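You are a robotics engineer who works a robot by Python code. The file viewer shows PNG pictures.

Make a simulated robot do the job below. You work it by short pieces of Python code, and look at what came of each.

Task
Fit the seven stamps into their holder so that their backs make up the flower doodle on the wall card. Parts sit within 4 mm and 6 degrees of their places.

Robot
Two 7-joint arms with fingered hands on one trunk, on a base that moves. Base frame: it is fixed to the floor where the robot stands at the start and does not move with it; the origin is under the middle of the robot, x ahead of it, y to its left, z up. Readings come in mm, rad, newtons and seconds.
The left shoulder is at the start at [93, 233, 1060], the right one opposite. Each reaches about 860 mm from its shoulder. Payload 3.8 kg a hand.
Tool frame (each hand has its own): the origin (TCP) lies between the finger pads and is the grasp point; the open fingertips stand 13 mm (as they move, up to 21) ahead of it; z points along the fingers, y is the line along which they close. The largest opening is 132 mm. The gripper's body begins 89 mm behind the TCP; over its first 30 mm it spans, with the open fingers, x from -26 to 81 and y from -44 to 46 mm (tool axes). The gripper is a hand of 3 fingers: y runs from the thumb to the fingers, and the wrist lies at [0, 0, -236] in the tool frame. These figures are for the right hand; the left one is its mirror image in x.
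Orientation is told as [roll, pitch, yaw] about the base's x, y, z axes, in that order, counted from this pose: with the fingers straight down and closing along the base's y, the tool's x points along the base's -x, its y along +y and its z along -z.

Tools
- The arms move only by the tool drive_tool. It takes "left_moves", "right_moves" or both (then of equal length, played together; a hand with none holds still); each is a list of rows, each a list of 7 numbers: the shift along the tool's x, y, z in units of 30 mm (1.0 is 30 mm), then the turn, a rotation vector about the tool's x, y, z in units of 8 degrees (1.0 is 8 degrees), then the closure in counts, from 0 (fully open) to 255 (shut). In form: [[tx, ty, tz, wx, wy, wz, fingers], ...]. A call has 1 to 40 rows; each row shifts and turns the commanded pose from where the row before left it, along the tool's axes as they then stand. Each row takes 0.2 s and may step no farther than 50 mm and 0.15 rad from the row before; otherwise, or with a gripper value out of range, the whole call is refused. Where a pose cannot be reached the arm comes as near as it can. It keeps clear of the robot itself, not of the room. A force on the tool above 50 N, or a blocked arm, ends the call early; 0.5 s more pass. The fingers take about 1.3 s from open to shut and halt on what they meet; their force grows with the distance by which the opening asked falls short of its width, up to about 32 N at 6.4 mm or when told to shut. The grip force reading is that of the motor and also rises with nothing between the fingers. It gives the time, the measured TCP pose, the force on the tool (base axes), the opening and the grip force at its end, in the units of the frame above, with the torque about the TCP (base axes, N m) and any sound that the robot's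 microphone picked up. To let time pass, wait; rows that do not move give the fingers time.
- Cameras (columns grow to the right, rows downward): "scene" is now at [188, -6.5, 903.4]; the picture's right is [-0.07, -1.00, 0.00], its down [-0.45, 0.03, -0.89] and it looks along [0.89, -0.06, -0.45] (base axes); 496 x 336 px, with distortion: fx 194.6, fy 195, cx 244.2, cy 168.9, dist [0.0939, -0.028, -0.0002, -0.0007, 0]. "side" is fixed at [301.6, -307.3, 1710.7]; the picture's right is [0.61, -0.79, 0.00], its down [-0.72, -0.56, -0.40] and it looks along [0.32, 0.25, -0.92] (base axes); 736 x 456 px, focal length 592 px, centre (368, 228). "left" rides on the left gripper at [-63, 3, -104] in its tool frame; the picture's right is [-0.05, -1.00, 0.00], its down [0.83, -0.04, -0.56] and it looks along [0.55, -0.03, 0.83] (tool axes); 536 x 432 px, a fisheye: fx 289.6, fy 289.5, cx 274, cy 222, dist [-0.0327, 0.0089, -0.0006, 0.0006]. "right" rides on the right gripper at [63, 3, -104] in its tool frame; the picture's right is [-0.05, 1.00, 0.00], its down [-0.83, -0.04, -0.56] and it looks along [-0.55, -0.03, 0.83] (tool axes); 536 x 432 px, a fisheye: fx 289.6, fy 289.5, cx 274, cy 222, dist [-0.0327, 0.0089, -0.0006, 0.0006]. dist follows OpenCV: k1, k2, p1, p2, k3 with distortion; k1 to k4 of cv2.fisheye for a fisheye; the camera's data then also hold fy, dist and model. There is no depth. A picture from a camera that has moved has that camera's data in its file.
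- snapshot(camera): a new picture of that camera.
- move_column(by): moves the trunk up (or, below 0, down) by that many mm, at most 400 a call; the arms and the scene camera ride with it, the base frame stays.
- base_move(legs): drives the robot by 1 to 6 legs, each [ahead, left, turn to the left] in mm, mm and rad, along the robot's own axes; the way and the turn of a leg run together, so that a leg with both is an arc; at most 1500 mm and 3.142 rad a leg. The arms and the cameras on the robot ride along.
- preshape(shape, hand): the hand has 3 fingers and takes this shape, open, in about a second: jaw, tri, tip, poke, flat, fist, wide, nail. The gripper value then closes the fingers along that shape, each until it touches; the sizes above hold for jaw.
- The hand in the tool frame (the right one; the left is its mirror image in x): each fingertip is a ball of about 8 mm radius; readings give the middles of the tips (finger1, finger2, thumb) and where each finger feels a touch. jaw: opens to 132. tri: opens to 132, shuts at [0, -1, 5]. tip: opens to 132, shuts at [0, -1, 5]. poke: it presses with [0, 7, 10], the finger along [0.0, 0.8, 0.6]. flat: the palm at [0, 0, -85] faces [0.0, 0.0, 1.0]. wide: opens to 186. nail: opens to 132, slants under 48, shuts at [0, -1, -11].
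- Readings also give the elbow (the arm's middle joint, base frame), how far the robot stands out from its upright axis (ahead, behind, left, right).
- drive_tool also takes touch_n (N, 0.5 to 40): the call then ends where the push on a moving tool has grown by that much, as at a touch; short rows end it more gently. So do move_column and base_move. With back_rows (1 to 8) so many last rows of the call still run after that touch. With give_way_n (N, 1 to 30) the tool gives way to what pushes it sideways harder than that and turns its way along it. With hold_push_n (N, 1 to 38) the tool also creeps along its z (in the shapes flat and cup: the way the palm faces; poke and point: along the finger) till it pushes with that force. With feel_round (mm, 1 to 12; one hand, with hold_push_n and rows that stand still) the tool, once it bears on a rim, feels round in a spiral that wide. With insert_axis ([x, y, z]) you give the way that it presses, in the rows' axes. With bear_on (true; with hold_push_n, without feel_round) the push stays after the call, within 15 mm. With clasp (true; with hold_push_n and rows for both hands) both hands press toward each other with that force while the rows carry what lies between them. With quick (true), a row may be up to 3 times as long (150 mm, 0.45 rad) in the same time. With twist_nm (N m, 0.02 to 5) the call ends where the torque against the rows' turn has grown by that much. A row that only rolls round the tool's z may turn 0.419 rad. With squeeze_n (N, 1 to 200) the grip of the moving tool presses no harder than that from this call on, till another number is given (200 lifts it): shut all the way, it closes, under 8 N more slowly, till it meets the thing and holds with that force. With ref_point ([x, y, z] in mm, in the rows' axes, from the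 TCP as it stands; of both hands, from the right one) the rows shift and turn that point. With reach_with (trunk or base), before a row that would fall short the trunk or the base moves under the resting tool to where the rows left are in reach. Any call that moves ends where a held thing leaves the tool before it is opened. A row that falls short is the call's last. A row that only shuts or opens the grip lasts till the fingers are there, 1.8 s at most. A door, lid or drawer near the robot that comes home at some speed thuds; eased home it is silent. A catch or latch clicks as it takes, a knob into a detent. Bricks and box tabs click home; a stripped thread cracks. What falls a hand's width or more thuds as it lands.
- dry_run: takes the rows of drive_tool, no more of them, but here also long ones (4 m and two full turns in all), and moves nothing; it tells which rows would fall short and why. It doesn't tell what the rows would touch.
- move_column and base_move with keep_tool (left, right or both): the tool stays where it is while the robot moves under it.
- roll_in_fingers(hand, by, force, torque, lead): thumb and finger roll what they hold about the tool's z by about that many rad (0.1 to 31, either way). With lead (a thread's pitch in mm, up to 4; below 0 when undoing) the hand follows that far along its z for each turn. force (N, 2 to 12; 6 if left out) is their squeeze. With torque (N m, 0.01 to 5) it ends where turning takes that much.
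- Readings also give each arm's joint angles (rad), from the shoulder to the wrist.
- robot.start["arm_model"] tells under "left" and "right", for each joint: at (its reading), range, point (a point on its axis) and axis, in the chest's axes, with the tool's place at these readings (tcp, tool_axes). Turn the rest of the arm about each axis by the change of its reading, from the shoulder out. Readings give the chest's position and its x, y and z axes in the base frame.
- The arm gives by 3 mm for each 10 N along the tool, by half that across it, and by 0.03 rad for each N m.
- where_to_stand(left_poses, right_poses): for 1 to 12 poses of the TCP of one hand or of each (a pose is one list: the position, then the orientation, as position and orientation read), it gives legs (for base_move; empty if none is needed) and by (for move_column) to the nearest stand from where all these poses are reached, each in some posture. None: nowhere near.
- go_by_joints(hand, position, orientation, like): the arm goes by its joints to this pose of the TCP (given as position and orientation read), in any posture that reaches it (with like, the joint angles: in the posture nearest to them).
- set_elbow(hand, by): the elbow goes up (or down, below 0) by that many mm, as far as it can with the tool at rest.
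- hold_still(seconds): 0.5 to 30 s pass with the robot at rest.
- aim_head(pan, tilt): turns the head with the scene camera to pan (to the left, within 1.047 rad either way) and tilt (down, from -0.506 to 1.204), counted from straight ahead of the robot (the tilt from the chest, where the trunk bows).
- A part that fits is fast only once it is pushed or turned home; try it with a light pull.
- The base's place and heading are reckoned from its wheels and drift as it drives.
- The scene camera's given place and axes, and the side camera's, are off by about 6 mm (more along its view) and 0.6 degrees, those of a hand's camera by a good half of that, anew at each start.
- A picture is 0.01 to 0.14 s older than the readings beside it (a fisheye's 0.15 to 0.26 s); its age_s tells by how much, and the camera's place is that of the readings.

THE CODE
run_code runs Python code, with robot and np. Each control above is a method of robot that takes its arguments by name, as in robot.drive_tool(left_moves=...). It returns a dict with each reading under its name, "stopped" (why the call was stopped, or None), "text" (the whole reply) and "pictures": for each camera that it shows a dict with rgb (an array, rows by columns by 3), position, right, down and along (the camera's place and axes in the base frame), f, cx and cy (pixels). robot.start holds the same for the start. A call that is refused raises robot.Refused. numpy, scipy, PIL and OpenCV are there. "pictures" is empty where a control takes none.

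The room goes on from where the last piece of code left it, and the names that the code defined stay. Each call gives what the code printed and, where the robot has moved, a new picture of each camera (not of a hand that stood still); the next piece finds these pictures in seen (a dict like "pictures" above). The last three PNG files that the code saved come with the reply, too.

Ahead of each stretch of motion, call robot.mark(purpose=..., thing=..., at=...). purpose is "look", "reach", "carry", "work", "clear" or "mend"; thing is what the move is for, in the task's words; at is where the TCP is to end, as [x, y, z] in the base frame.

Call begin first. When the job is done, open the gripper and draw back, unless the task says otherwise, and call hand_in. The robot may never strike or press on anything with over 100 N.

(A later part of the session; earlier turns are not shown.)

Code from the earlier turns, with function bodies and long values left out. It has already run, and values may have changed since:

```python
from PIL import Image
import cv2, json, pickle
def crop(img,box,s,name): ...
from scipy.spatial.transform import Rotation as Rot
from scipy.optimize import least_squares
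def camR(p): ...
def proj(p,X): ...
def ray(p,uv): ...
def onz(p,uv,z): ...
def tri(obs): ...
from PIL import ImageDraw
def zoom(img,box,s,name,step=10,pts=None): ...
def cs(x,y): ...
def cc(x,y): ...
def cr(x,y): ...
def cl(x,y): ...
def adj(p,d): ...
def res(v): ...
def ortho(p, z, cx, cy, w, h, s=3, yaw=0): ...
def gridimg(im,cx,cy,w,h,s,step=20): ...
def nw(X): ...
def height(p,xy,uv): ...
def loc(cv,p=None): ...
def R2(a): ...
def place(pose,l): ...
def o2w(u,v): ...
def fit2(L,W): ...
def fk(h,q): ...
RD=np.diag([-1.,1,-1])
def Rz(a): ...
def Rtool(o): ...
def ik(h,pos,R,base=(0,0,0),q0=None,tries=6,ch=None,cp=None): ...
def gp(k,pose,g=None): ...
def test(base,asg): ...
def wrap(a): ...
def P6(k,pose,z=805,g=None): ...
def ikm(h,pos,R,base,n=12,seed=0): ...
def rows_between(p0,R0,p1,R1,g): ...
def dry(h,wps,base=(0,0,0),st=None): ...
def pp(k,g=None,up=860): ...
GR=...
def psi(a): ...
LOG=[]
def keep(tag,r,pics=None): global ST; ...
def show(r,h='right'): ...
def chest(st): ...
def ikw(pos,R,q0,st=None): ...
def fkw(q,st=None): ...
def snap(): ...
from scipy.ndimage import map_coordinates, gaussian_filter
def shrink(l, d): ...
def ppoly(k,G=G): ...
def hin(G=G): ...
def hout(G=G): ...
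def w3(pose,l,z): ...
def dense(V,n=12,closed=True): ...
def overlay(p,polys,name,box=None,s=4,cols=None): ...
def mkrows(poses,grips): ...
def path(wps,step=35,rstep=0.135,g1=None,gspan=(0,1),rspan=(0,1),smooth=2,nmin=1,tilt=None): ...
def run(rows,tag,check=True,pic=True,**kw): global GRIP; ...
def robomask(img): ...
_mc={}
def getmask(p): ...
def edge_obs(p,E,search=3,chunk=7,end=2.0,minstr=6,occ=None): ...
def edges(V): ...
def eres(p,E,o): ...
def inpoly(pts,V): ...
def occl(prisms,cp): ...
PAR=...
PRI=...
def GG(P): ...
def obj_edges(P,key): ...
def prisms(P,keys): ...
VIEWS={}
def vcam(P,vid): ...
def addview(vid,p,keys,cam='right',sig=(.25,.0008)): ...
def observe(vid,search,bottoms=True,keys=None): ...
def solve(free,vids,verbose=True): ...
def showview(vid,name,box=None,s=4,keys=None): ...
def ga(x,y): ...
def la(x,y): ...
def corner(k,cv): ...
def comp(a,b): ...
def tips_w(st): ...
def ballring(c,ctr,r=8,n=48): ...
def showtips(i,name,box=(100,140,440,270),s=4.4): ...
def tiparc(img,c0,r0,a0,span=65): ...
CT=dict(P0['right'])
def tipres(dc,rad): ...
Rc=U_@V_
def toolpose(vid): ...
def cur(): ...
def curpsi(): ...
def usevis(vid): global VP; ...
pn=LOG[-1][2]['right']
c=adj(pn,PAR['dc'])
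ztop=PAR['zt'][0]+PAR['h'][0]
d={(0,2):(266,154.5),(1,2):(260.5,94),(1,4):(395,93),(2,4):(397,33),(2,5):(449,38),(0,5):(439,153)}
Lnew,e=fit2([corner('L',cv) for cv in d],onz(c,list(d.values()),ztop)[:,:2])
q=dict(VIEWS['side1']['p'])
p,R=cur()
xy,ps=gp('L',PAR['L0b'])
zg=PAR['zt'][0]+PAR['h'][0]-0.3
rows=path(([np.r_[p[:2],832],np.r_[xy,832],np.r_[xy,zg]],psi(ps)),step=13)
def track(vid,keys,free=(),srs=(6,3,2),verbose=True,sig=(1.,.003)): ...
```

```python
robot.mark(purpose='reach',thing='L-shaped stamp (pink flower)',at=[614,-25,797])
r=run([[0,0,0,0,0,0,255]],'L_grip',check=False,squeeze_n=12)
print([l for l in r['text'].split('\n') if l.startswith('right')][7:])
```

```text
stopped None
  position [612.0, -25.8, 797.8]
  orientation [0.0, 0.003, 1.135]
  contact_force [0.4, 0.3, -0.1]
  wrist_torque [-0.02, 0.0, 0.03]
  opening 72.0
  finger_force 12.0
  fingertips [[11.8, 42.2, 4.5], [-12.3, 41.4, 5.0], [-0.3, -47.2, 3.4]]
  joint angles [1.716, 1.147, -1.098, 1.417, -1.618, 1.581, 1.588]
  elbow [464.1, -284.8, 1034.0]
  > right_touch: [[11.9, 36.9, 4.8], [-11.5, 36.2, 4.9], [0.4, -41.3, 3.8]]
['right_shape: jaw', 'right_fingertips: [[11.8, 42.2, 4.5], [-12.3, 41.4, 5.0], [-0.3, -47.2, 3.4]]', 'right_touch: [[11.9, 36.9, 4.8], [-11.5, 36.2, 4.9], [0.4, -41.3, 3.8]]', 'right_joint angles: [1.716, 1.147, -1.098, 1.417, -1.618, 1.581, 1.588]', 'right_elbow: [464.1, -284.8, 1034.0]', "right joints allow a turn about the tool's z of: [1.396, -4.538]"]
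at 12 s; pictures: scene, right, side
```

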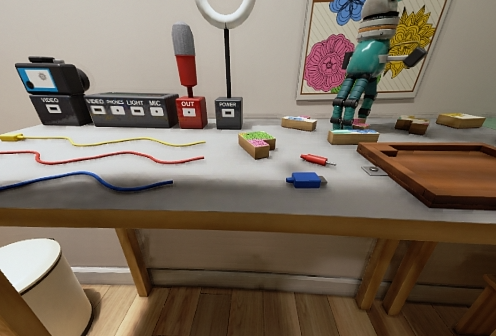

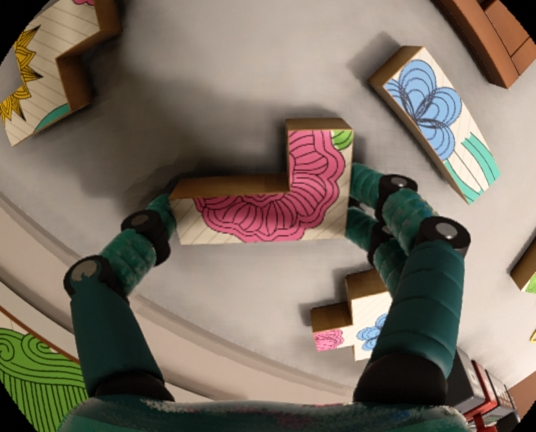

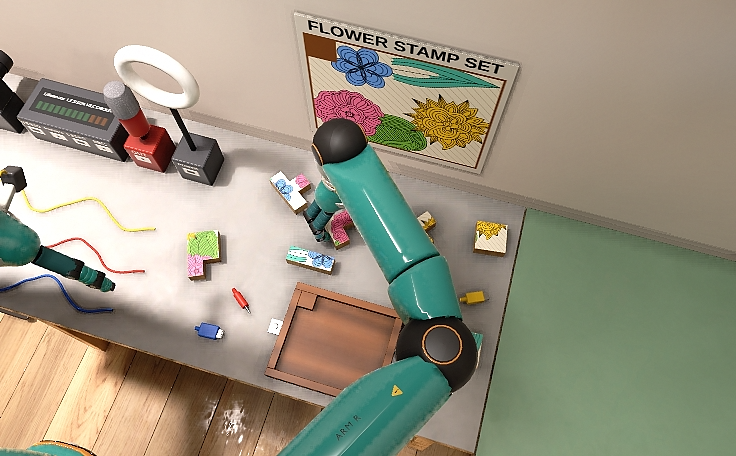

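```python
def held_edges(k,Rp,tp,bottom=True):
    l=ppoly(k,GG(PAR));h=PAR['h'][0]
    top=np.c_[l,np.zeros(len(l))]@Rp.T+tp;bot=np.c_[l,np.full(len(l),-h)]@Rp.T+tp
    return np.vstack([edges(top),edges(bot)])
HELD={}
def held_from_table(key):
    p,R=cur();ps=PAR[key];Rw=Rz(ps[2]);tw=np.r_[ps[:2],PAR['zt'][0]+PAR['h'][0]]
    HELD.update(k=key[0],R=R.T@Rw,t=R.T@(tw-p))
def fit_held(pic=None,srs=(5,3,2),name=None,tiltsig=.02):
    pic=pic or LOG[-1][2]['right'];k=HELD['k'];c=adj(CT,PAR['dc']);c['rgb']=pic['rgb']
    ctr=np.r_[ppoly(k).mean(0),0];R0,t0=HELD['R'],HELD['t'];x=np.zeros(6)
    def pose(x):
        Rp=Rot.from_rotvec(x[3:]).as_matrix()@R0;return Rp,t0+R0@ctr+x[:3]-Rp@ctr
    for sr in srs:
        Rp,tp=pose(x);E=held_edges(k,Rp,tp);n=len(E)//2;cp=Rp.T@(c['position']-tp)
        oc=occl([(ppoly(k,GG(PAR)),-PAR['h'][0],0)],cp)
        o=edge_obs(c,E,sr,chunk=5,end=1.5,occ=lambda X3:oc((X3-tp)@Rp))
        o=o[o[:,0]<n]
        def f(x):
            e=eres(c,held_edges(k,*pose(x)),o)/.3;return np.r_[np.sign(e)*np.sqrt(2*np.log1p(e*e/2)),x[:3]/[5,5,2],x[3:]/[tiltsig,tiltsig,.1]]
        s=least_squares(f,x,x_scale='jac');x=s.x
    Rp,tp=pose(x);HELD.update(R=Rp,t=tp);sd=np.sqrt(np.diag(np.linalg.inv(s.jac.T@s.jac)))
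    E=held_edges(k,Rp,tp)
    print('held',k,'change',x[:3].round(2),np.degrees(x[3:]).round(2),'sd',sd[:3].round(2),np.degrees(sd[3:]).round(2),'n',len(o),'res',np.median(np.abs(eres(c,E,o))).round(2))
    g=np.r_[loc(GR[k][0])[0],0];print('  grip point of top in tool',(Rp@g+tp).round(2),'up in tool',Rp[:,2].round(4),'north',Rp[:,0].round(4))
    if name:
        box,s_=overlay(c,[E[:n,0],E[n:,0]],name,cols=[(0,255,255),(0,90,255)]);im=Image.open(name);d=ImageDraw.Draw(im)
        for row in o:
            x_,y_=(row[2:4]-box[:2]+.5)*[im.width/(box[2]-box[0]),im.height/(box[3]-box[1])];d.ellipse([x_-1.5,y_-1.5,x_+1.5,y_+1.5],fill=(255,0,0))
        im.save(name)
track('Lg',['I0','T0'])
held_from_table('L0b');fit_held(name='a.png')
def target_tool(pose,zb,level=True):
    """tool pose that puts the held piece at 2D pose with its bottom at zb"""
    Rw=Rz(pose[2]);tw=np.r_[pose[:2],zb+PAR['h'][0]]
    Rt=Rw@HELD['R'].T;pt=tw-Rt@HELD['t']
    ps=(np.arctan2(Rt[1,1],Rt[0,1])-np.pi/2)%(2*np.pi);tilt=Rot.from_matrix(Rt@(Rz(ps)@RD).T).as_rotvec()
    return pt,ps,tilt
def hoff(dn,dw,da=0):
    H=PAR['H'];return np.r_[place(H,[dn,dw])[0],H[2]+da]
zr=PAR['zt'][0]+PAR['hr'][0]
pt,ps,tilt=target_tool(hoff(2.5,-2.5),zr+8);print(pt,np.degrees(ps),tilt)
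p,R=cur()
rows=path(([p+[0,0,55],np.r_[pt[:2],p[2]+55],pt],ps),step=25,rspan=(.12,.85))
print(len(rows),robot.dry_run(right_moves=rows)['text'])
```

```text
v_Lg [-0.2408  0.7943  1.3503 -0.0009 -0.0005 -0.0065] +- [0.246 0.308 0.157 0.002 0.002 0.001]
Lg {'I0': (35, 0.12), 'T0': (23, 0.15)}
held L change [ 0.04 -0.27 -0.17] [-1.5   0.91 -1.24] sd [0.43 0.13 0.89] [0.56 0.77 0.36] n 32 res 0.26
  grip point of top in tool [ 0.67 -1.61 -2.18] up in tool [-0.0144 -0.0313 -0.9994] north [-0.0189 -0.9993  0.0316]
[397.791296   -95.2347249  817.90844521] 110.03666334197439 [ 0.02425487 -0.02452086  0.00022549]
12 every row is in reach
right fingertips at the last pose, as now bent (base frame): [[361.0, -121.0, 816.0], [353.0, -99.0, 816.0], [441.0, -80.0, 817.0]]
at 12 s; pictures: scene, side, a.png
```

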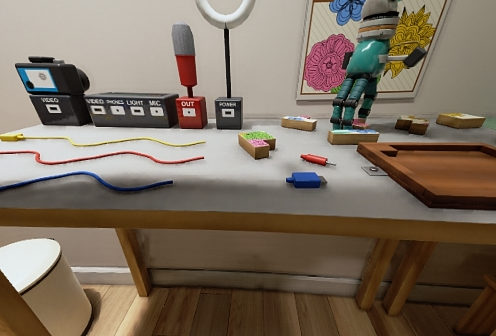

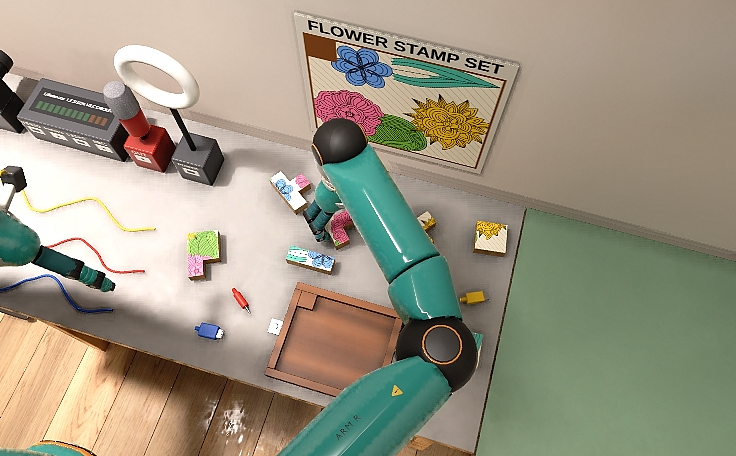

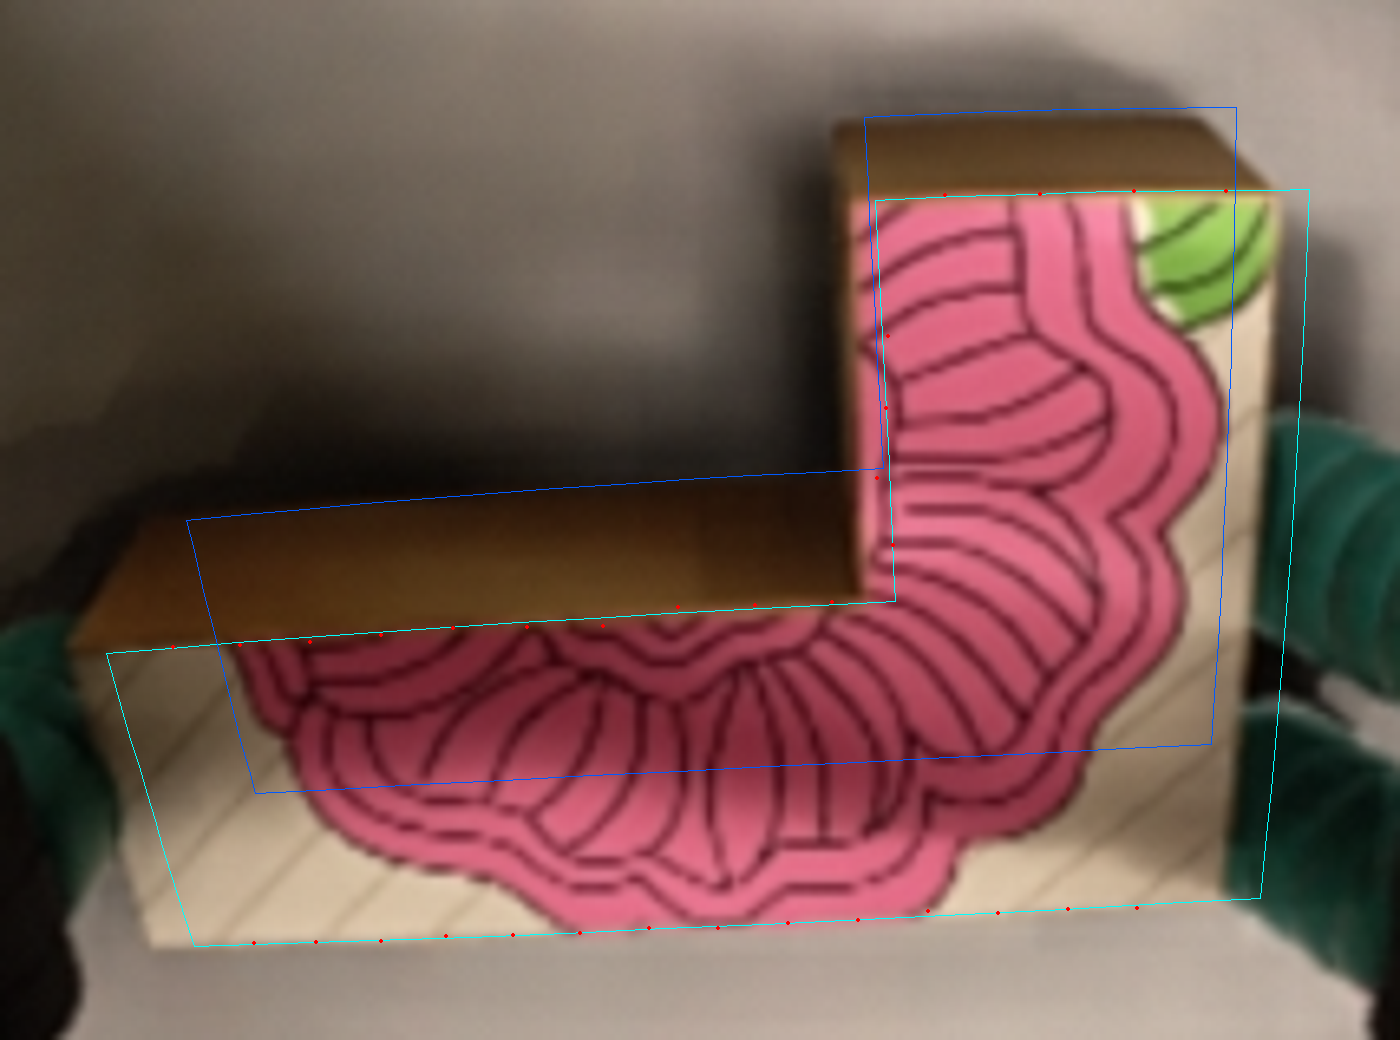

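```python
_gm=getmask
NOMASK=[False]
def getmask(p):
    return np.zeros(p['rgb'].shape[:2],bool) if NOMASK[0] else _gm(p)
def outline_score(c,E,img):
    pts=[];nr=[]
    for a,b in E:
        n=max(2,int(np.linalg.norm(b-a)/1.5));uv=proj(c,a+(b-a)*np.linspace(.05,.95,n)[:,None]);t=uv[-1]-uv[0];t/=np.linalg.norm(t)
        pts.append(uv);nr.append(np.tile([-t[1],t[0]],(n,1)))
    pts=np.vstack(pts);nr=np.vstack(nr)
    def smp(Q): return np.stack([map_coordinates(img[...,i],[Q[:,1],Q[:,0]],order=1,mode='nearest') for i in range(3)],-1)
    return np.minimum(np.linalg.norm(smp(pts+1.3*nr)-smp(pts-1.3*nr),axis=1),90).mean()
_fh=fit_held
def fit_held2(name=None,rng=4,tiltsig=.02):
    pic=LOG[-1][2]['right'];c=adj(CT,PAR['dc']);k=HELD['k'];img=gaussian_filter(pic['rgb'].astype(float),(1,1,0));best=None
    ctr=np.r_[loc(GR[k][0])[0],0];R0,t0=HELD['R'],HELD['t']
    for da in (-.03,0,.03):
        Rp=Rz(da)@R0;tb=t0+R0@ctr-Rp@ctr;E0=held_edges(k,Rp,tb);E0=E0[:len(E0)//2]
        for dx in np.arange(-rng,rng+.1,.8):
            for dy in np.arange(-rng,rng+.1,.8):
                sc=outline_score(c,E0+[dx,dy,0],img)
                if best is None or sc>best[0]:best=(sc,Rp,tb+[dx,dy,0],(da,dx,dy))
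    print('coarse',np.round(best[3],2),round(best[0]));HELD.update(R=best[1],t=best[2]);NOMASK[0]=True
    try: fit_held(srs=(2.5,2,1.5),name=name,tiltsig=tiltsig)
    finally: NOMASK[0]=False
held_from_table('L0b');fit_held2('a.png')
```

```text
coarse [ 0.  -0.  -2.4] 58
held L change [ 0.13  0.05 -0.01] [ 0.1   0.23 -0.08] sd [0.08 0.05 0.17] [0.19 0.26 0.12] n 48 res 0.22
  grip point of top in tool [ 0.85 -3.86 -2.25] up in tool [-0.0022 -0.0036 -1.    ] north [ 0.001  -1.      0.0035]
at 12 s; pictures: a.png
```

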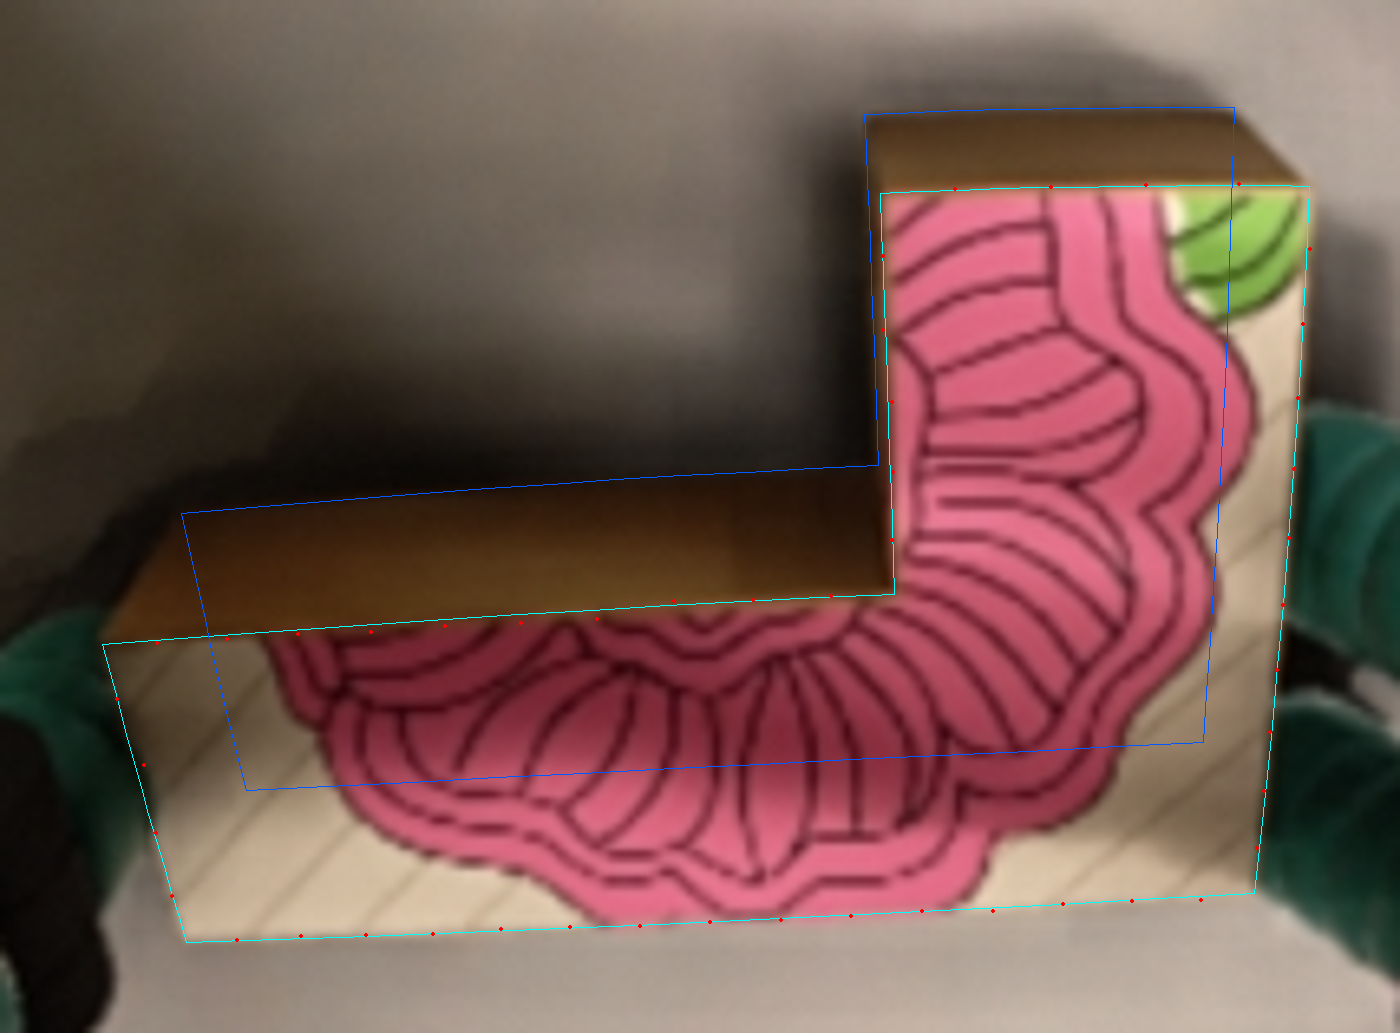

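```python
pt,ps,tilt=target_tool(hoff(2,-2),zr+7);print(pt,np.degrees(ps),tilt)
p,R=cur()
robot.mark(purpose='carry',thing='L-shaped stamp (pink flower)',at=[float(pt[0]),float(pt[1]),802])
rows=path(([p+[0,0,55],np.r_[pt[:2],p[2]+55],pt],ps),step=25,rspan=(.12,.85))
r=run(rows,'L_over')
track('Lo',['H'],srs=(8,4,2));fit_held2('b.png',rng=1.6)
showview('Lo','a.png',(0,0,536,400),2.6)
```

```text
[394.92339766 -95.67747576 816.86511919] 111.20619709640944 [ 0.00330779 -0.00252454  0.00000385]
stopped None
  position [393.8, -95.6, 819.6]
  orientation [-0.001, -0.004, 1.936]
  contact_force [-0.4, -0.6, -0.2]
  wrist_torque [-0.01, 0.0, 0.02]
  opening 71.9
  finger_force 11.9
  fingertips [[11.8, 42.2, 4.5], [-12.3, 41.4, 5.0], [-0.3, -47.2, 3.4]]
  joint angles [1.56, 1.515, -0.986, 2.395, -1.524, 1.517, 1.407]
  elbow [421.0, -393.1, 1069.6]
  > right_touch: [[12.3, 37.7, 4.4], [-11.7, 37.0, 5.6], [-0.3, -41.4, 4.4]]
v_Lo [-1.4642 -0.1925  5.228  -0.      0.003  -0.005 ] +- [0.362 0.329 0.247 0.002 0.002 0.002]
Lo {'H': (40, 0.12)}
coarse [0. 0. 0.] 66
held L change [-0.18 -0.07  0.13] [-0.28 -0.12  0.19] sd [0.1  0.06 0.2 ] [0.2  0.25 0.11] n 47 res 0.15
  grip point of top in tool [ 0.69 -3.96 -2.12] up in tool [ 0.     -0.0084 -1.    ] north [ 0.0044 -1.      0.0084]
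at 15 s; pictures: scene, right, side, b.png, a.png
```

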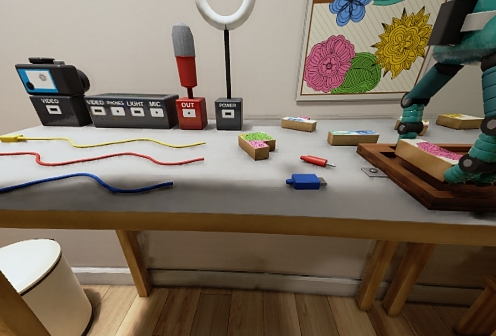

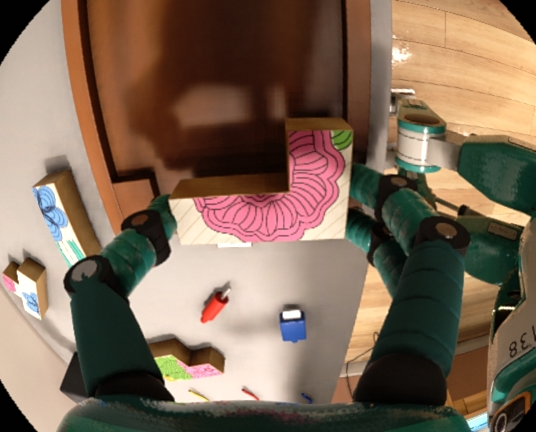

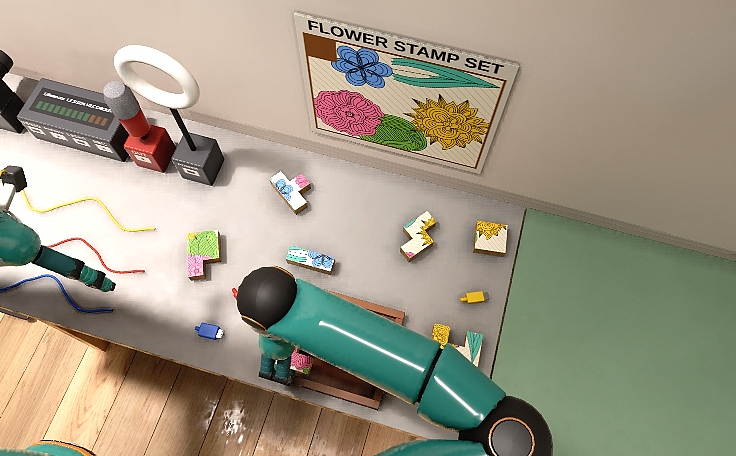

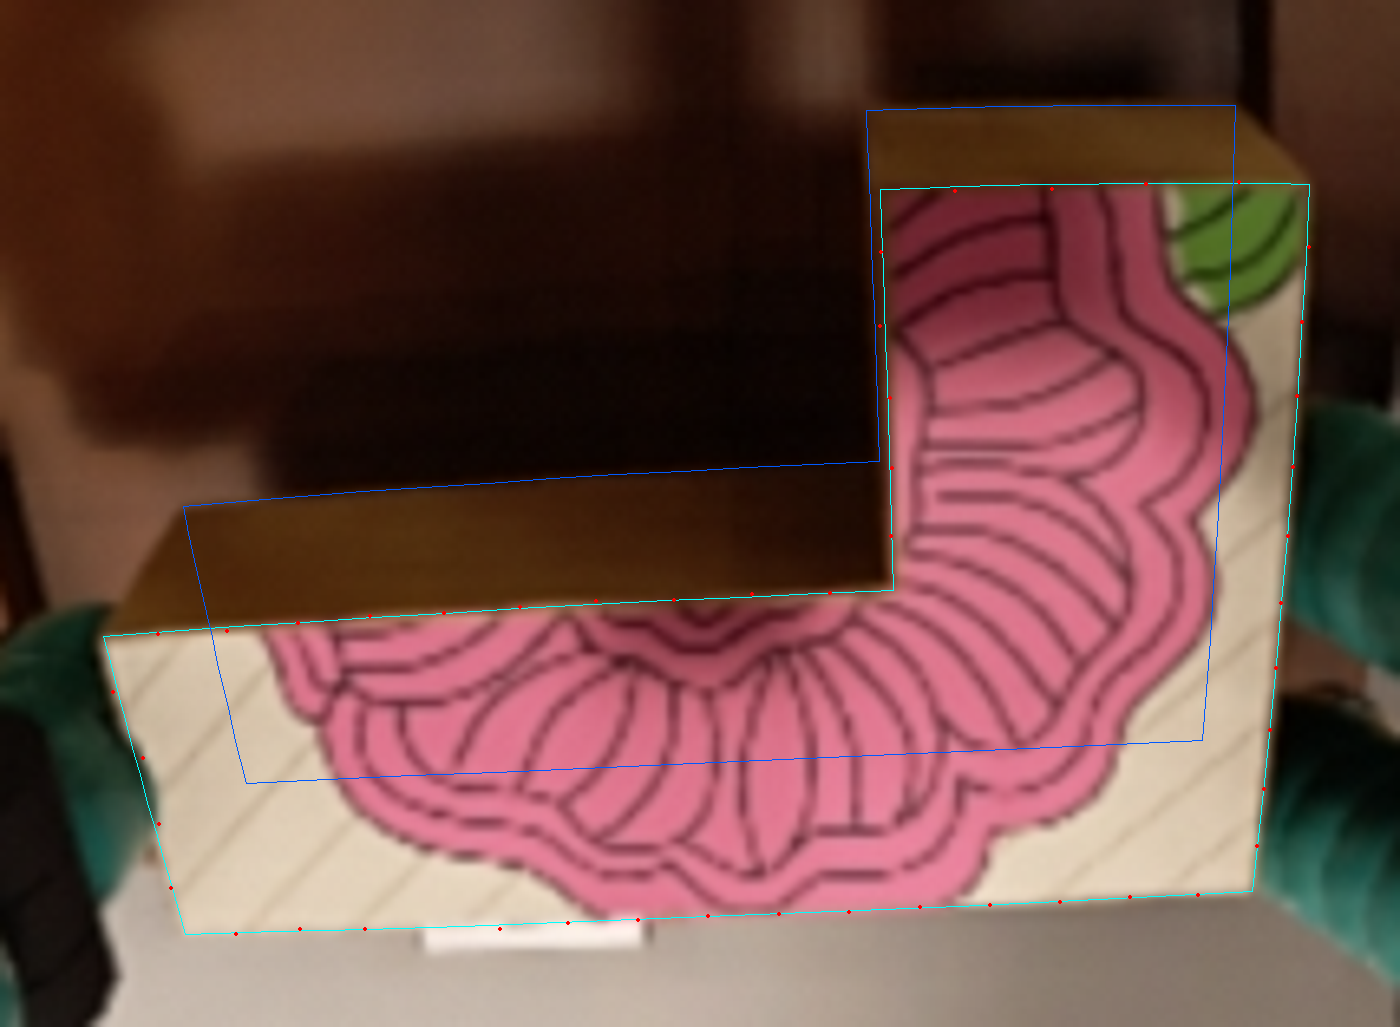

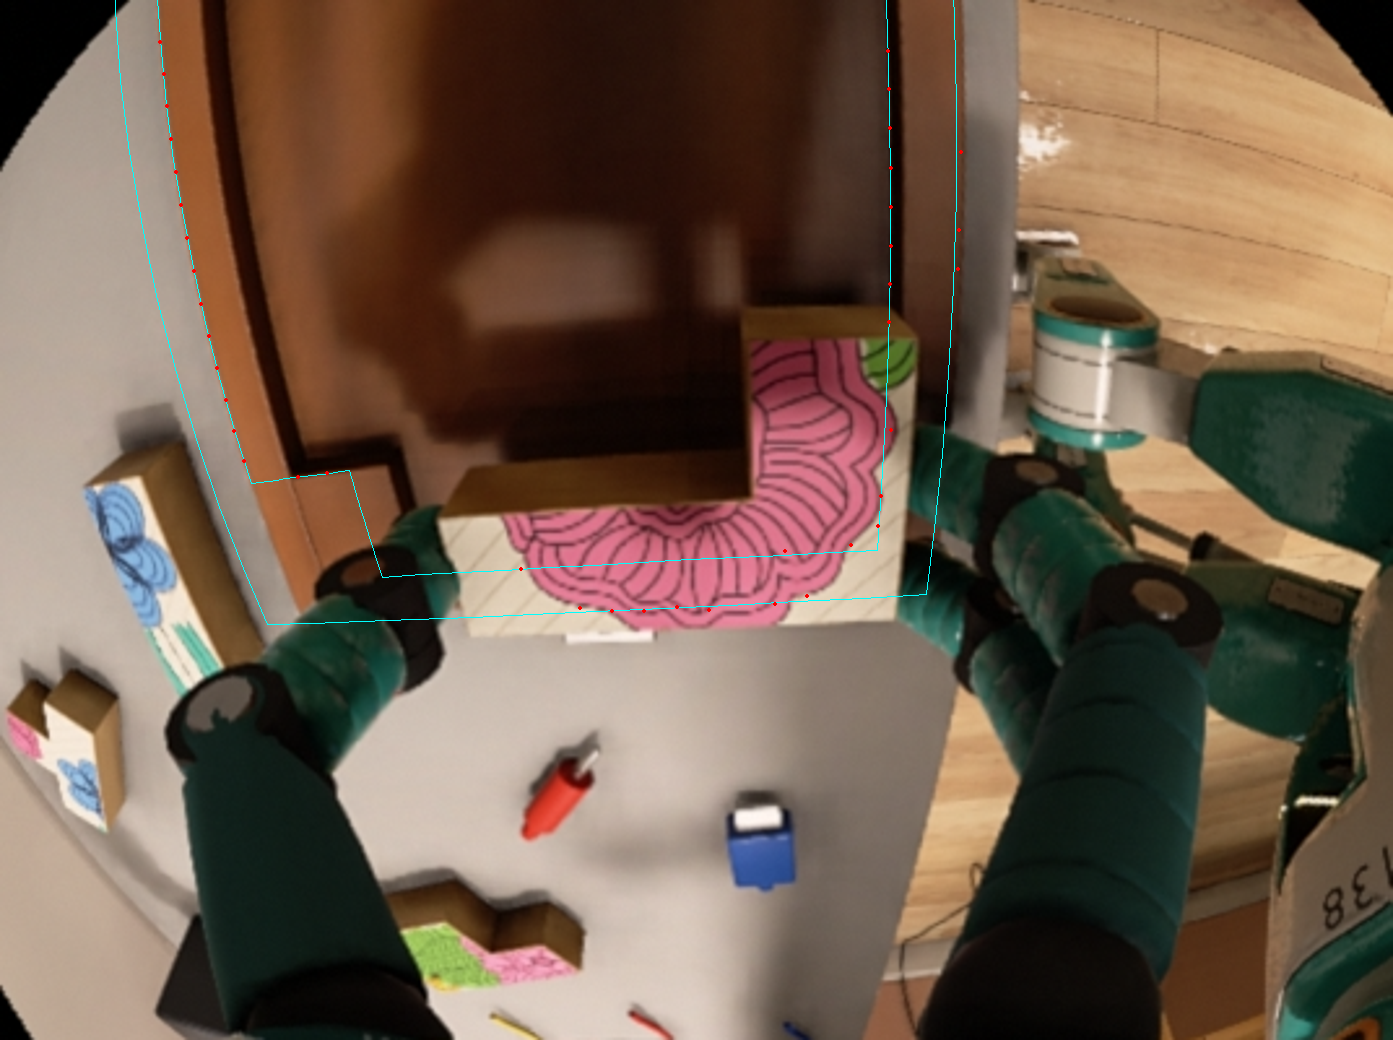

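```python
def robomask(img):
    f=cv2.GaussianBlur(img,(0,0),1.0).astype(int);R_,G_,B_=f[...,0],f[...,1],f[...,2]
    gm=((G_>R_+5)&(B_>R_-2)&(G_<135)).astype(np.uint8);gm=cv2.morphologyEx(gm,cv2.MORPH_OPEN,np.ones((3,3),np.uint8))
    near=cv2.dilate(gm,cv2.getStructuringElement(cv2.MORPH_ELLIPSE,(37,37)))>0
    m=((gm>0)|(near&(f.max(2)<40))).astype(np.uint8)
    m[380:,:]|=(f.max(2)<60)[380:,:].astype(np.uint8)
    m=cv2.morphologyEx(m,cv2.MORPH_OPEN,np.ones((5,5),np.uint8));m=cv2.morphologyEx(m,cv2.MORPH_CLOSE,np.ones((7,7),np.uint8))
    n,lab=cv2.connectedComponents(m);ids=set(np.unique(lab[-25:,:]))-{0};m=np.isin(lab,list(ids)).astype(np.uint8)
    for c in cv2.findContours(m,cv2.RETR_CCOMP,cv2.CHAIN_APPROX_SIMPLE)[0]:
        if cv2.contourArea(c)<1200: cv2.drawContours(m,[c],-1,1,-1)
    yy,xx=np.mgrid[:img.shape[0],:img.shape[1]];m[np.hypot(xx-274,yy-222)>305]=1
    return cv2.dilate(m,np.ones((5,5),np.uint8))>0
def mask_held(pic):
    m=robomask(pic['rgb']).astype(np.uint8);c=adj(CT,PAR['dc']);E=held_edges(HELD['k'],HELD['R'],HELD['t']);n=len(E)//2;h=np.zeros_like(m)
    cv2.fillPoly(h,[np.round(proj(c,np.vstack(dense(E[:n,0])))).astype(np.int32)],1)
    for i in range(n): cv2.fillPoly(h,[np.round(proj(c,np.vstack(dense([E[i,0],E[i,1],E[n+i,1],E[n+i,0]])))).astype(np.int32)],1)
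    _mc[id(pic['rgb'])]=(pic['rgb'],(m|cv2.dilate(h,np.ones((7,7),np.uint8)))>0)
def coarse(vid,rng=4,rz=2):
    v=VIEWS[vid];c=vcam(PAR,vid);mask=getmask(c);img=gaussian_filter(c['rgb'].astype(float),(1,1,0));oc=occl(prisms(PAR,v['keys']),c['position']);X3=[];NR=[]
    for key in v['keys']:
        E=obj_edges(PAR,key);E=E if key=='H' else E[:len(E)//2]
        for a,b in E:
            n=max(2,int(np.linalg.norm(b-a)/3));x=a+(b-a)*np.linspace(.08,.92,n)[:,None];uv=proj(c,x);t=proj(c,x+(b-a)*.01)-uv;t/=np.linalg.norm(t,axis=1)[:,None]
            ok=(uv.min(1)>8)&(uv[:,0]<527)&(uv[:,1]<423)&~oc(x)&((x-c['position'])@c['along']>10);ok[ok]&=~mask[uv[ok,1].astype(int),uv[ok,0].astype(int)]
            X3.append(x[ok]);NR.append(np.c_[-t[ok,1],t[ok,0]])
    X3=np.vstack(X3);NR=np.vstack(NR);best=None
    def smp(Q): return np.stack([map_coordinates(img[...,i],[Q[:,1],Q[:,0]],order=1,mode='nearest') for i in range(3)],-1)
    for dz in np.arange(-rz,rz+.1,1):
      for dx in np.arange(-rng,rng+.1,.8):
        for dy in np.arange(-rng,rng+.1,.8):
            uv=proj(c,X3-[dx,dy,dz]);sc=np.minimum(np.linalg.norm(smp(uv+1.3*NR)-smp(uv-1.3*NR),axis=1),70).mean()
            if best is None or sc>best[0]:best=(sc,np.array([dx,dy,dz]))
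    PAR['v_'+vid][:3]+=camR(c)@best[1];print('coarse',best[1].round(1),round(best[0]))
def track(vid,keys,free=(),srs=(2.5,2,1.5),verbose=True,sig=(1.,.003),held=False,rng=4):
    pic=LOG[-1][2]['right']
    if held: mask_held(pic)
    addview(vid,pic,keys,sig=sig);coarse(vid,rng)
    for sr in srs:
        observe(vid,sr);solve(list(free)+['v_'+vid],[vid],verbose=verbose and sr==srs[-1])
    usevis(vid)
def held_report():
    p,R=cur();Rw=R@HELD['R'];tw=p+R@HELD['t'];H=PAR['H'];k=HELD['k'];l=ppoly(k,GG(PAR));B=Rz(H[2])
    bot=(np.c_[l,np.full(len(l),-PAR['h'][0])]@Rw.T+tw-[H[0],H[1],0])@B;d=bot[:,:2]-l
    print('held bottom vs nominal: north,west',d.mean(0).round(2),'yaw deg',np.degrees(wrap(np.arctan2(Rw[1,0],Rw[0,0])-H[2])).round(2),'z over rim',(bot[:,2]-PAR['zt'][0]-PAR['hr'][0]).round(1))
track('Lo',['H','I0','T0','P0'],held=True)
showview('Lo','a.png',(0,0,536,400),2.6);held_report()
```

```text
coarse [4. 4. 2.] 30
v_Lo [-4.9139  1.8774 -3.6462  0.0014 -0.0041 -0.0078] +- [0.123 0.146 0.118 0.    0.001 0.001]
Lo {'H': (54, 0.13), 'I0': (31, 0.47), 'T0': (41, 0.25), 'P0': (36, 0.19)}
held bottom vs nominal: north,west [ 4.08 -2.46] yaw deg -0.27 z over rim [11.4 11.4 11.4 11.4 11.4 11.5]
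at 15 s; pictures: a.png
```

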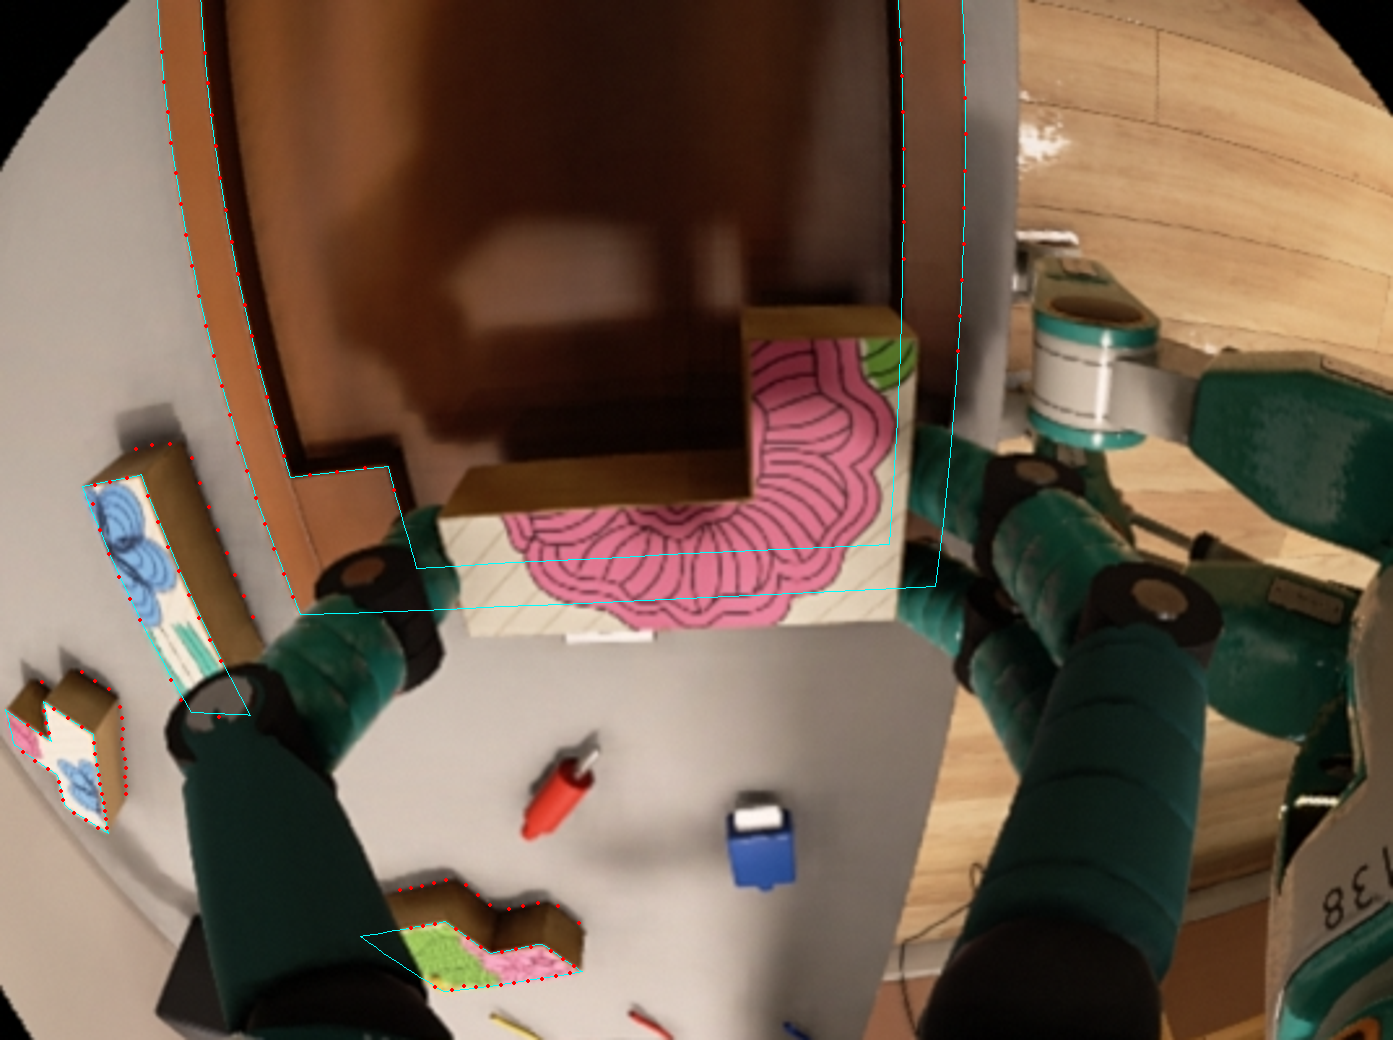

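```python
import time
def globalfit(vids,extra=(),reobs=True,geo=('zt','h','hr','p','g','c','rim')):
    keys=sorted({k for v in vids for k in VIEWS[v]['keys']})
    free=keys+['v_'+v for v in vids if 'v_'+v in PAR]+['ds','dc']+list(geo)+list(extra)
    solve(free,vids,verbose=False)
    for v in vids: observe(v,1.5 if 'side' not in v else 1.2)
    solve(free,vids)
for v in ['go','Lh','Ld','Ld2','Lo']: PRI['v_'+v]=(np.zeros(6),np.r_[[1.]*3,[.003]*3])
PRI['dc']=(np.array([3,0.3,-3,0,0,0]),np.r_[.8,1.3,2,[.006]*3])
VG=['go','Lh','Ld','Ld2','Lo','side0','side1']
t=time.time();globalfit(VG);print(time.time()-t)
usevis('Lo');fit_held2(rng=1.6);held_report();print(cur()[0],ST['right_position'])
```

```text
H [ 439.6456 -144.383     0.3694] +- [0.837 1.087 0.003]
I0 [565.268    6.8859  -2.7675] +- [0.999 1.081 0.004]
L0 [660.2207 -75.1224  -0.4304] +- [0.918 1.111 0.004]
L0b [610.4171 -94.2599  -0.4292] +- [0.872 1.056 0.004]
O0 [ 746.3042 -174.5939    0.4949] +- [0.999 1.224 0.006]
P0 [402.3554 157.8099   2.3647] +- [1.38  1.351 0.006]
S0 [ 649.3364 -148.9782    1.2795] +- [0.871 1.073 0.004]
T0 [628.6049 118.2082   2.8989] +- [1.273 1.204 0.004]
U0 [ 587.1894 -249.5422   -1.1555] +- [0.909 1.044 0.005]
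v_go [ 0.106  -2.3375 -0.4329 -0.0024  0.0008  0.0088] +- [0.66  0.544 0.549 0.002 0.002 0.001]
v_Lh [ 0.9787 -0.6019  1.024   0.0025  0.0031  0.0009] +- [0.55  0.541 0.487 0.002 0.002 0.001]
v_Ld [-0.9305  0.3106  0.086  -0.0024 -0.0011 -0.0038] +- [0.566 0.517 0.502 0.002 0.002 0.002]
v_Ld2 [ 0.3121  0.1089  0.9104  0.0015  0.001  -0.0024] +- [0.511 0.493 0.48  0.002 0.002 0.002]
v_Lo [-1.5818  1.5218 -2.2584  0.0006 -0.0018 -0.0029] +- [0.772 0.683 0.569 0.002 0.002 0.001]
ds [-5.709   2.2569  0.7381 -0.0027  0.0067  0.0143] +- [2.079 2.078 2.059 0.002 0.002 0.003]
dc [ 2.2842 -1.3926 -5.6455 -0.0008  0.0078  0.0024] +- [0.699 1.048 1.51  0.001 0.002 0.003]
zt [777.73] +- [1.628]
h [20.29] +- [0.081]
hr [14.28] +- [0.168]
p [26.02] +- [0.044]
g [0.99] +- [0.048]
c [0.8] +- [0.094]
rim [11.74] +- [0.049]
go {'H': (122, 0.12), 'L0': (42, 0.2), 'T0': (36, 0.19), 'I0': (35, 0.19), 'P0': (6, 0.48), 'O0': (41, 0.09), 'U0': (40, 0.18), 'S0': (20, 0.15)}
Lh {'H': (6, 0.23), 'L0': (43, 0.17), 'T0': (11, 0.23), 'I0': (37, 0.09), 'P0': (14, 0.18), 'S0': (14, 0.11)}
Ld {'L0b': (42, 0.13), 'T0': (7, 0.25), 'I0': (18, 0.19), 'S0': (12, 0.05)}
Ld2 {'L0b': (28, 0.14), 'I0': (35, 0.12), 'T0': (28, 0.15)}
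Lo {'H': (54, 0.11), 'I0': (31, 0.32), 'T0': (41, 0.22), 'P0': (36, 0.06)}
side0 {'P0': (31, 0.25), 'I0': (22, 0.06), 'O0': (28, 0.09), 'S0': (8, 0.44)}
side1 {'H': (143, 0.23), 'T0': (31, 0.11), 'L0': (33, 0.11), 'I0': (22, 0.09), 'O0': (27, 0.1), 'S0': (32, 0.07), 'U0': (39, 0.07)}
26.660832405090332
coarse [0.  1.6 0. ] 61
held L change [ 1.14  0.12 -0.94] [ 0.26  0.03 -0.23] sd [0.1  0.06 0.2 ] [0.2  0.26 0.11] n 47 res 0.16
  grip point of top in tool [ 3.41 -3.81 -3.08] up in tool [-0.0005 -0.0039 -1.    ] north [ 0.0004 -1.      0.0039]
held bottom vs nominal: north,west [ 4.04 -2.53] yaw deg -0.22 z over rim [10.9 10.9 10.9 10.9 10.9 11. ]
[393.40456784 -96.12214101 820.13177479] [393.8, -95.6, 819.6]
at 15 s; pictures: none, as the robot has not moved
```

```python
def zrim(): return PAR['zt'][0]+PAR['hr'][0]
def ins_rows(wps,step=5,grip=255):
    """wps: (north, west, z over rim) for the held stamp's bottom; level and square to the holder"""
    p,R=cur();poses=[];pp_=p
    for w in wps:
        pt,ps,tilt=target_tool(hoff(w[0],w[1],w[3] if len(w)>3 else 0),zrim()+w[2]);Rt=Rot.from_rotvec(tilt).as_matrix()@Rz(ps)@RD
        n=max(1,int(np.ceil(np.linalg.norm(pt-pp_)/step)))
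        for i in range(1,n+1): poses.append((pp_+(pt-pp_)*i/n,Rt))
        pp_=pt
    return mkrows(poses,[grip]*len(poses))
robot.mark(purpose='carry',thing='L-shaped stamp (pink flower)',at=[391,-95,804])
rows=ins_rows([(1.5,-1.5,3),(1.2,-1.2,-2.5),(-.6,.6,-3.8)],step=4)
r=run(rows,'L_in',touch_n=4)
def track2(vid,keys,free=(),rng=2.4,name='a.png',box=(0,0,536,400),s=2.6):
    fit_held2(rng=1.6);track(vid,keys,free=free,held=True,rng=rng);held_report()
    if name: showview(vid,name,box,s)
track2('Li',['H','I0','T0','P0'])
```

```text
stopped stopped in row 6 (right hand): the force on the tool changed by as much as was asked; the commanded pose now lies on the row's line, as far along as the tool got
  position [391.1, -95.9, 810.5]
  orientation [0.002, -0.002, 1.941]
  contact_force [1.1, 0.2, 0.7]
  wrist_torque [0.0, -0.01, 0.03]
  opening 71.7
  finger_force 12.5
  fingertips [[11.8, 42.2, 4.5], [-12.3, 41.4, 5.0], [-0.3, -47.2, 3.4]]
  joint angles [1.567, 1.515, -1.025, 2.402, -1.546, 1.492, 1.407]
  elbow [423.3, -393.9, 1070.0]
  > right_touch: [[12.2, 36.5, 6.1], [-11.5, 37.1, 5.2], [0.4, -40.3, 3.8]]
coarse [0. 0. 0.] 69
held L change [ 0.32 -0.27 -0.55] [0.06 0.59 0.04] sd [0.09 0.05 0.17] [0.18 0.24 0.1 ] n 47 res 0.15
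  grip point of top in tool [ 3.74 -4.08 -3.54] up in tool [-0.0109 -0.0029 -0.9999] north [ 0.0011 -1.      0.0029]
coarse [ 0.  0. -2.] 60
v_Li [-0.1784 -1.0167  2.0272  0.0008  0.0015  0.0002] +- [0.117 0.139 0.111 0.    0.001 0.001]
Li {'H': (49, 0.1), 'I0': (31, 0.31), 'T0': (36, 0.2), 'P0': (29, 0.12)}
held bottom vs nominal: north,west [ 0.81 -2.45] yaw deg 0.19 z over rim [-1.7 -1.5 -1.1 -0.9 -0.8 -1.2]
at 16 s; pictures: scene, right, side, a.png
```

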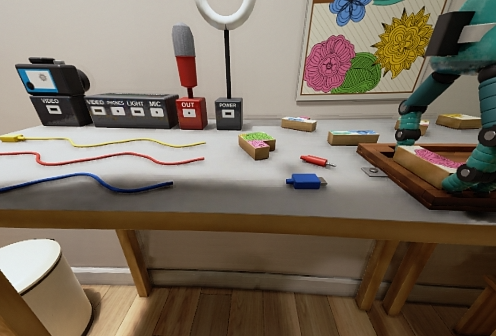

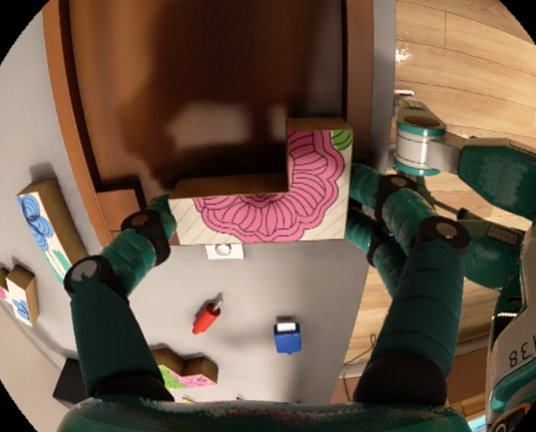

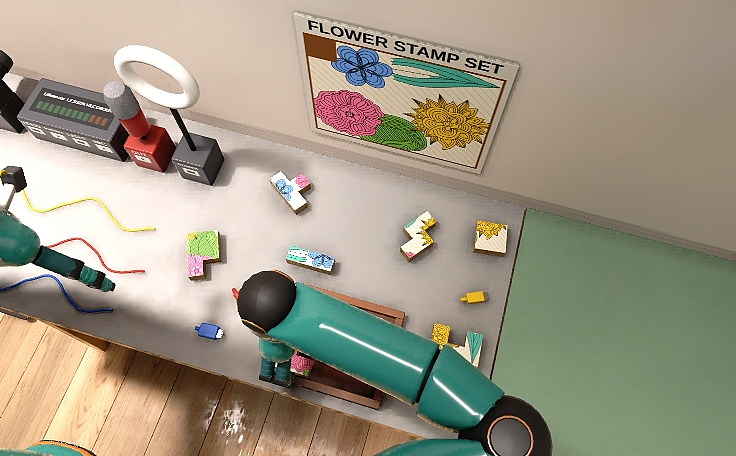

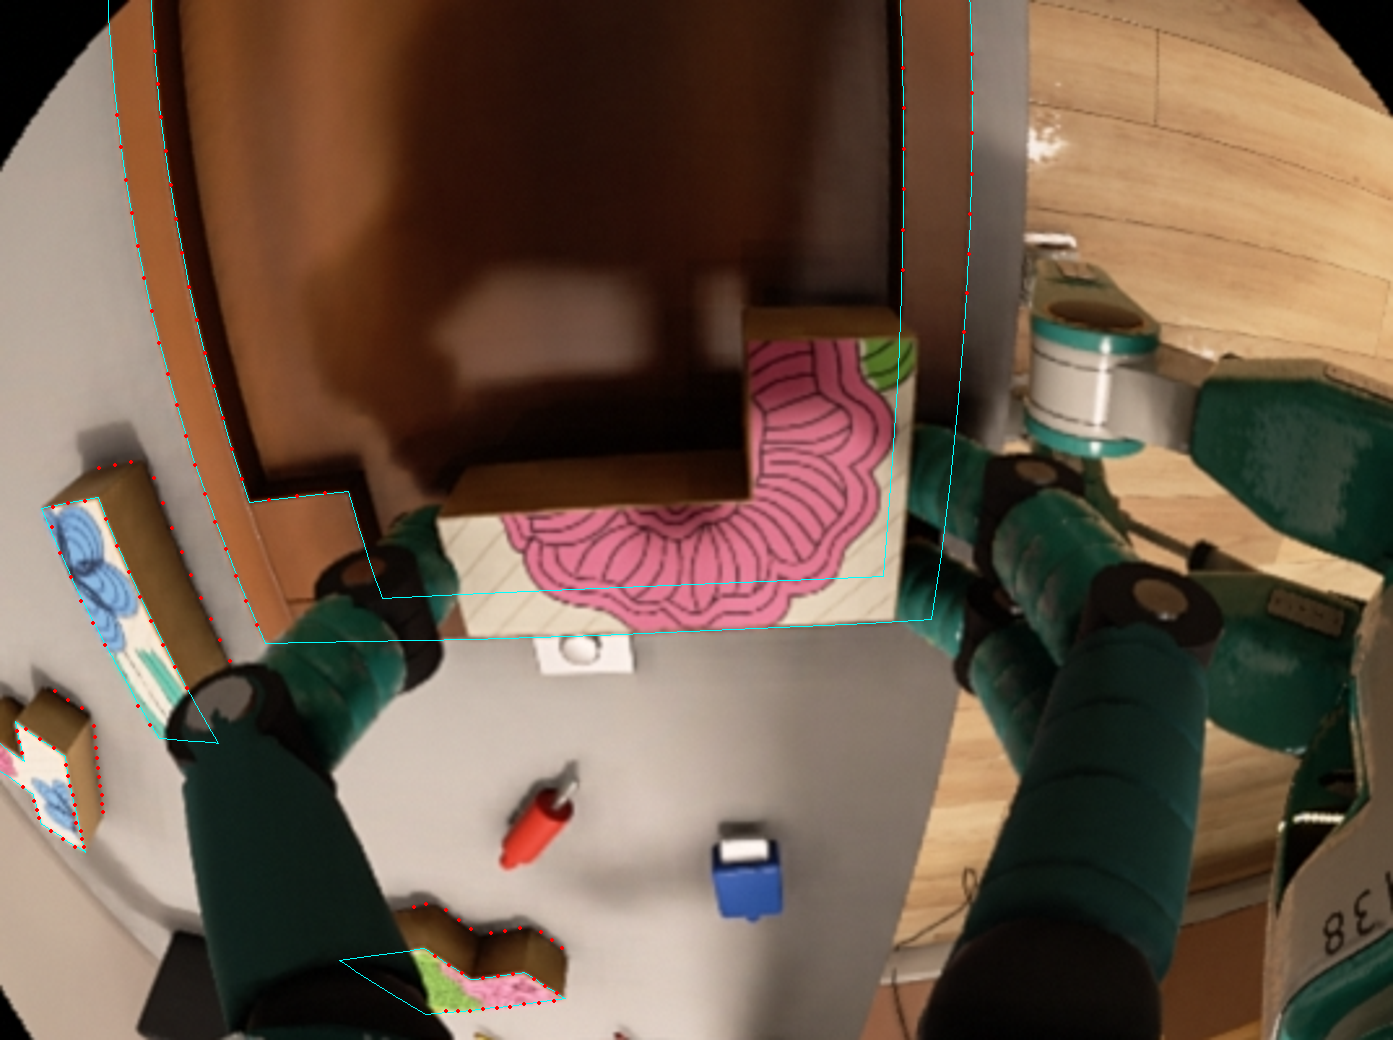

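```python
sc=robot.snapshot(camera='scene')['pictures']['scene']
acc=np.mean([robot.snapshot(camera='scene')['pictures']['scene']['rgb'].astype(float) for _ in range(3)],0)
zoom((255*(acc/255)**.6).astype(np.uint8),(380,100,496,220),10,'a.png')
im=LOG[-1][2]['right']['rgb'];zoom((255*(im/255)**.55).astype(np.uint8),(280,90,420,260),7,'b.png')
print(cur()[0],camR(LOG[-1][2]['right']).T@Rc[:,2]*0,LOG[-1][2]['right']['position'])
```

```text
[389.91525741 -96.82254192 807.49093202] [-0.  0. -0.] [ 410.5 -157.   913.6]
at 16 s; pictures: a.png, b.png
```

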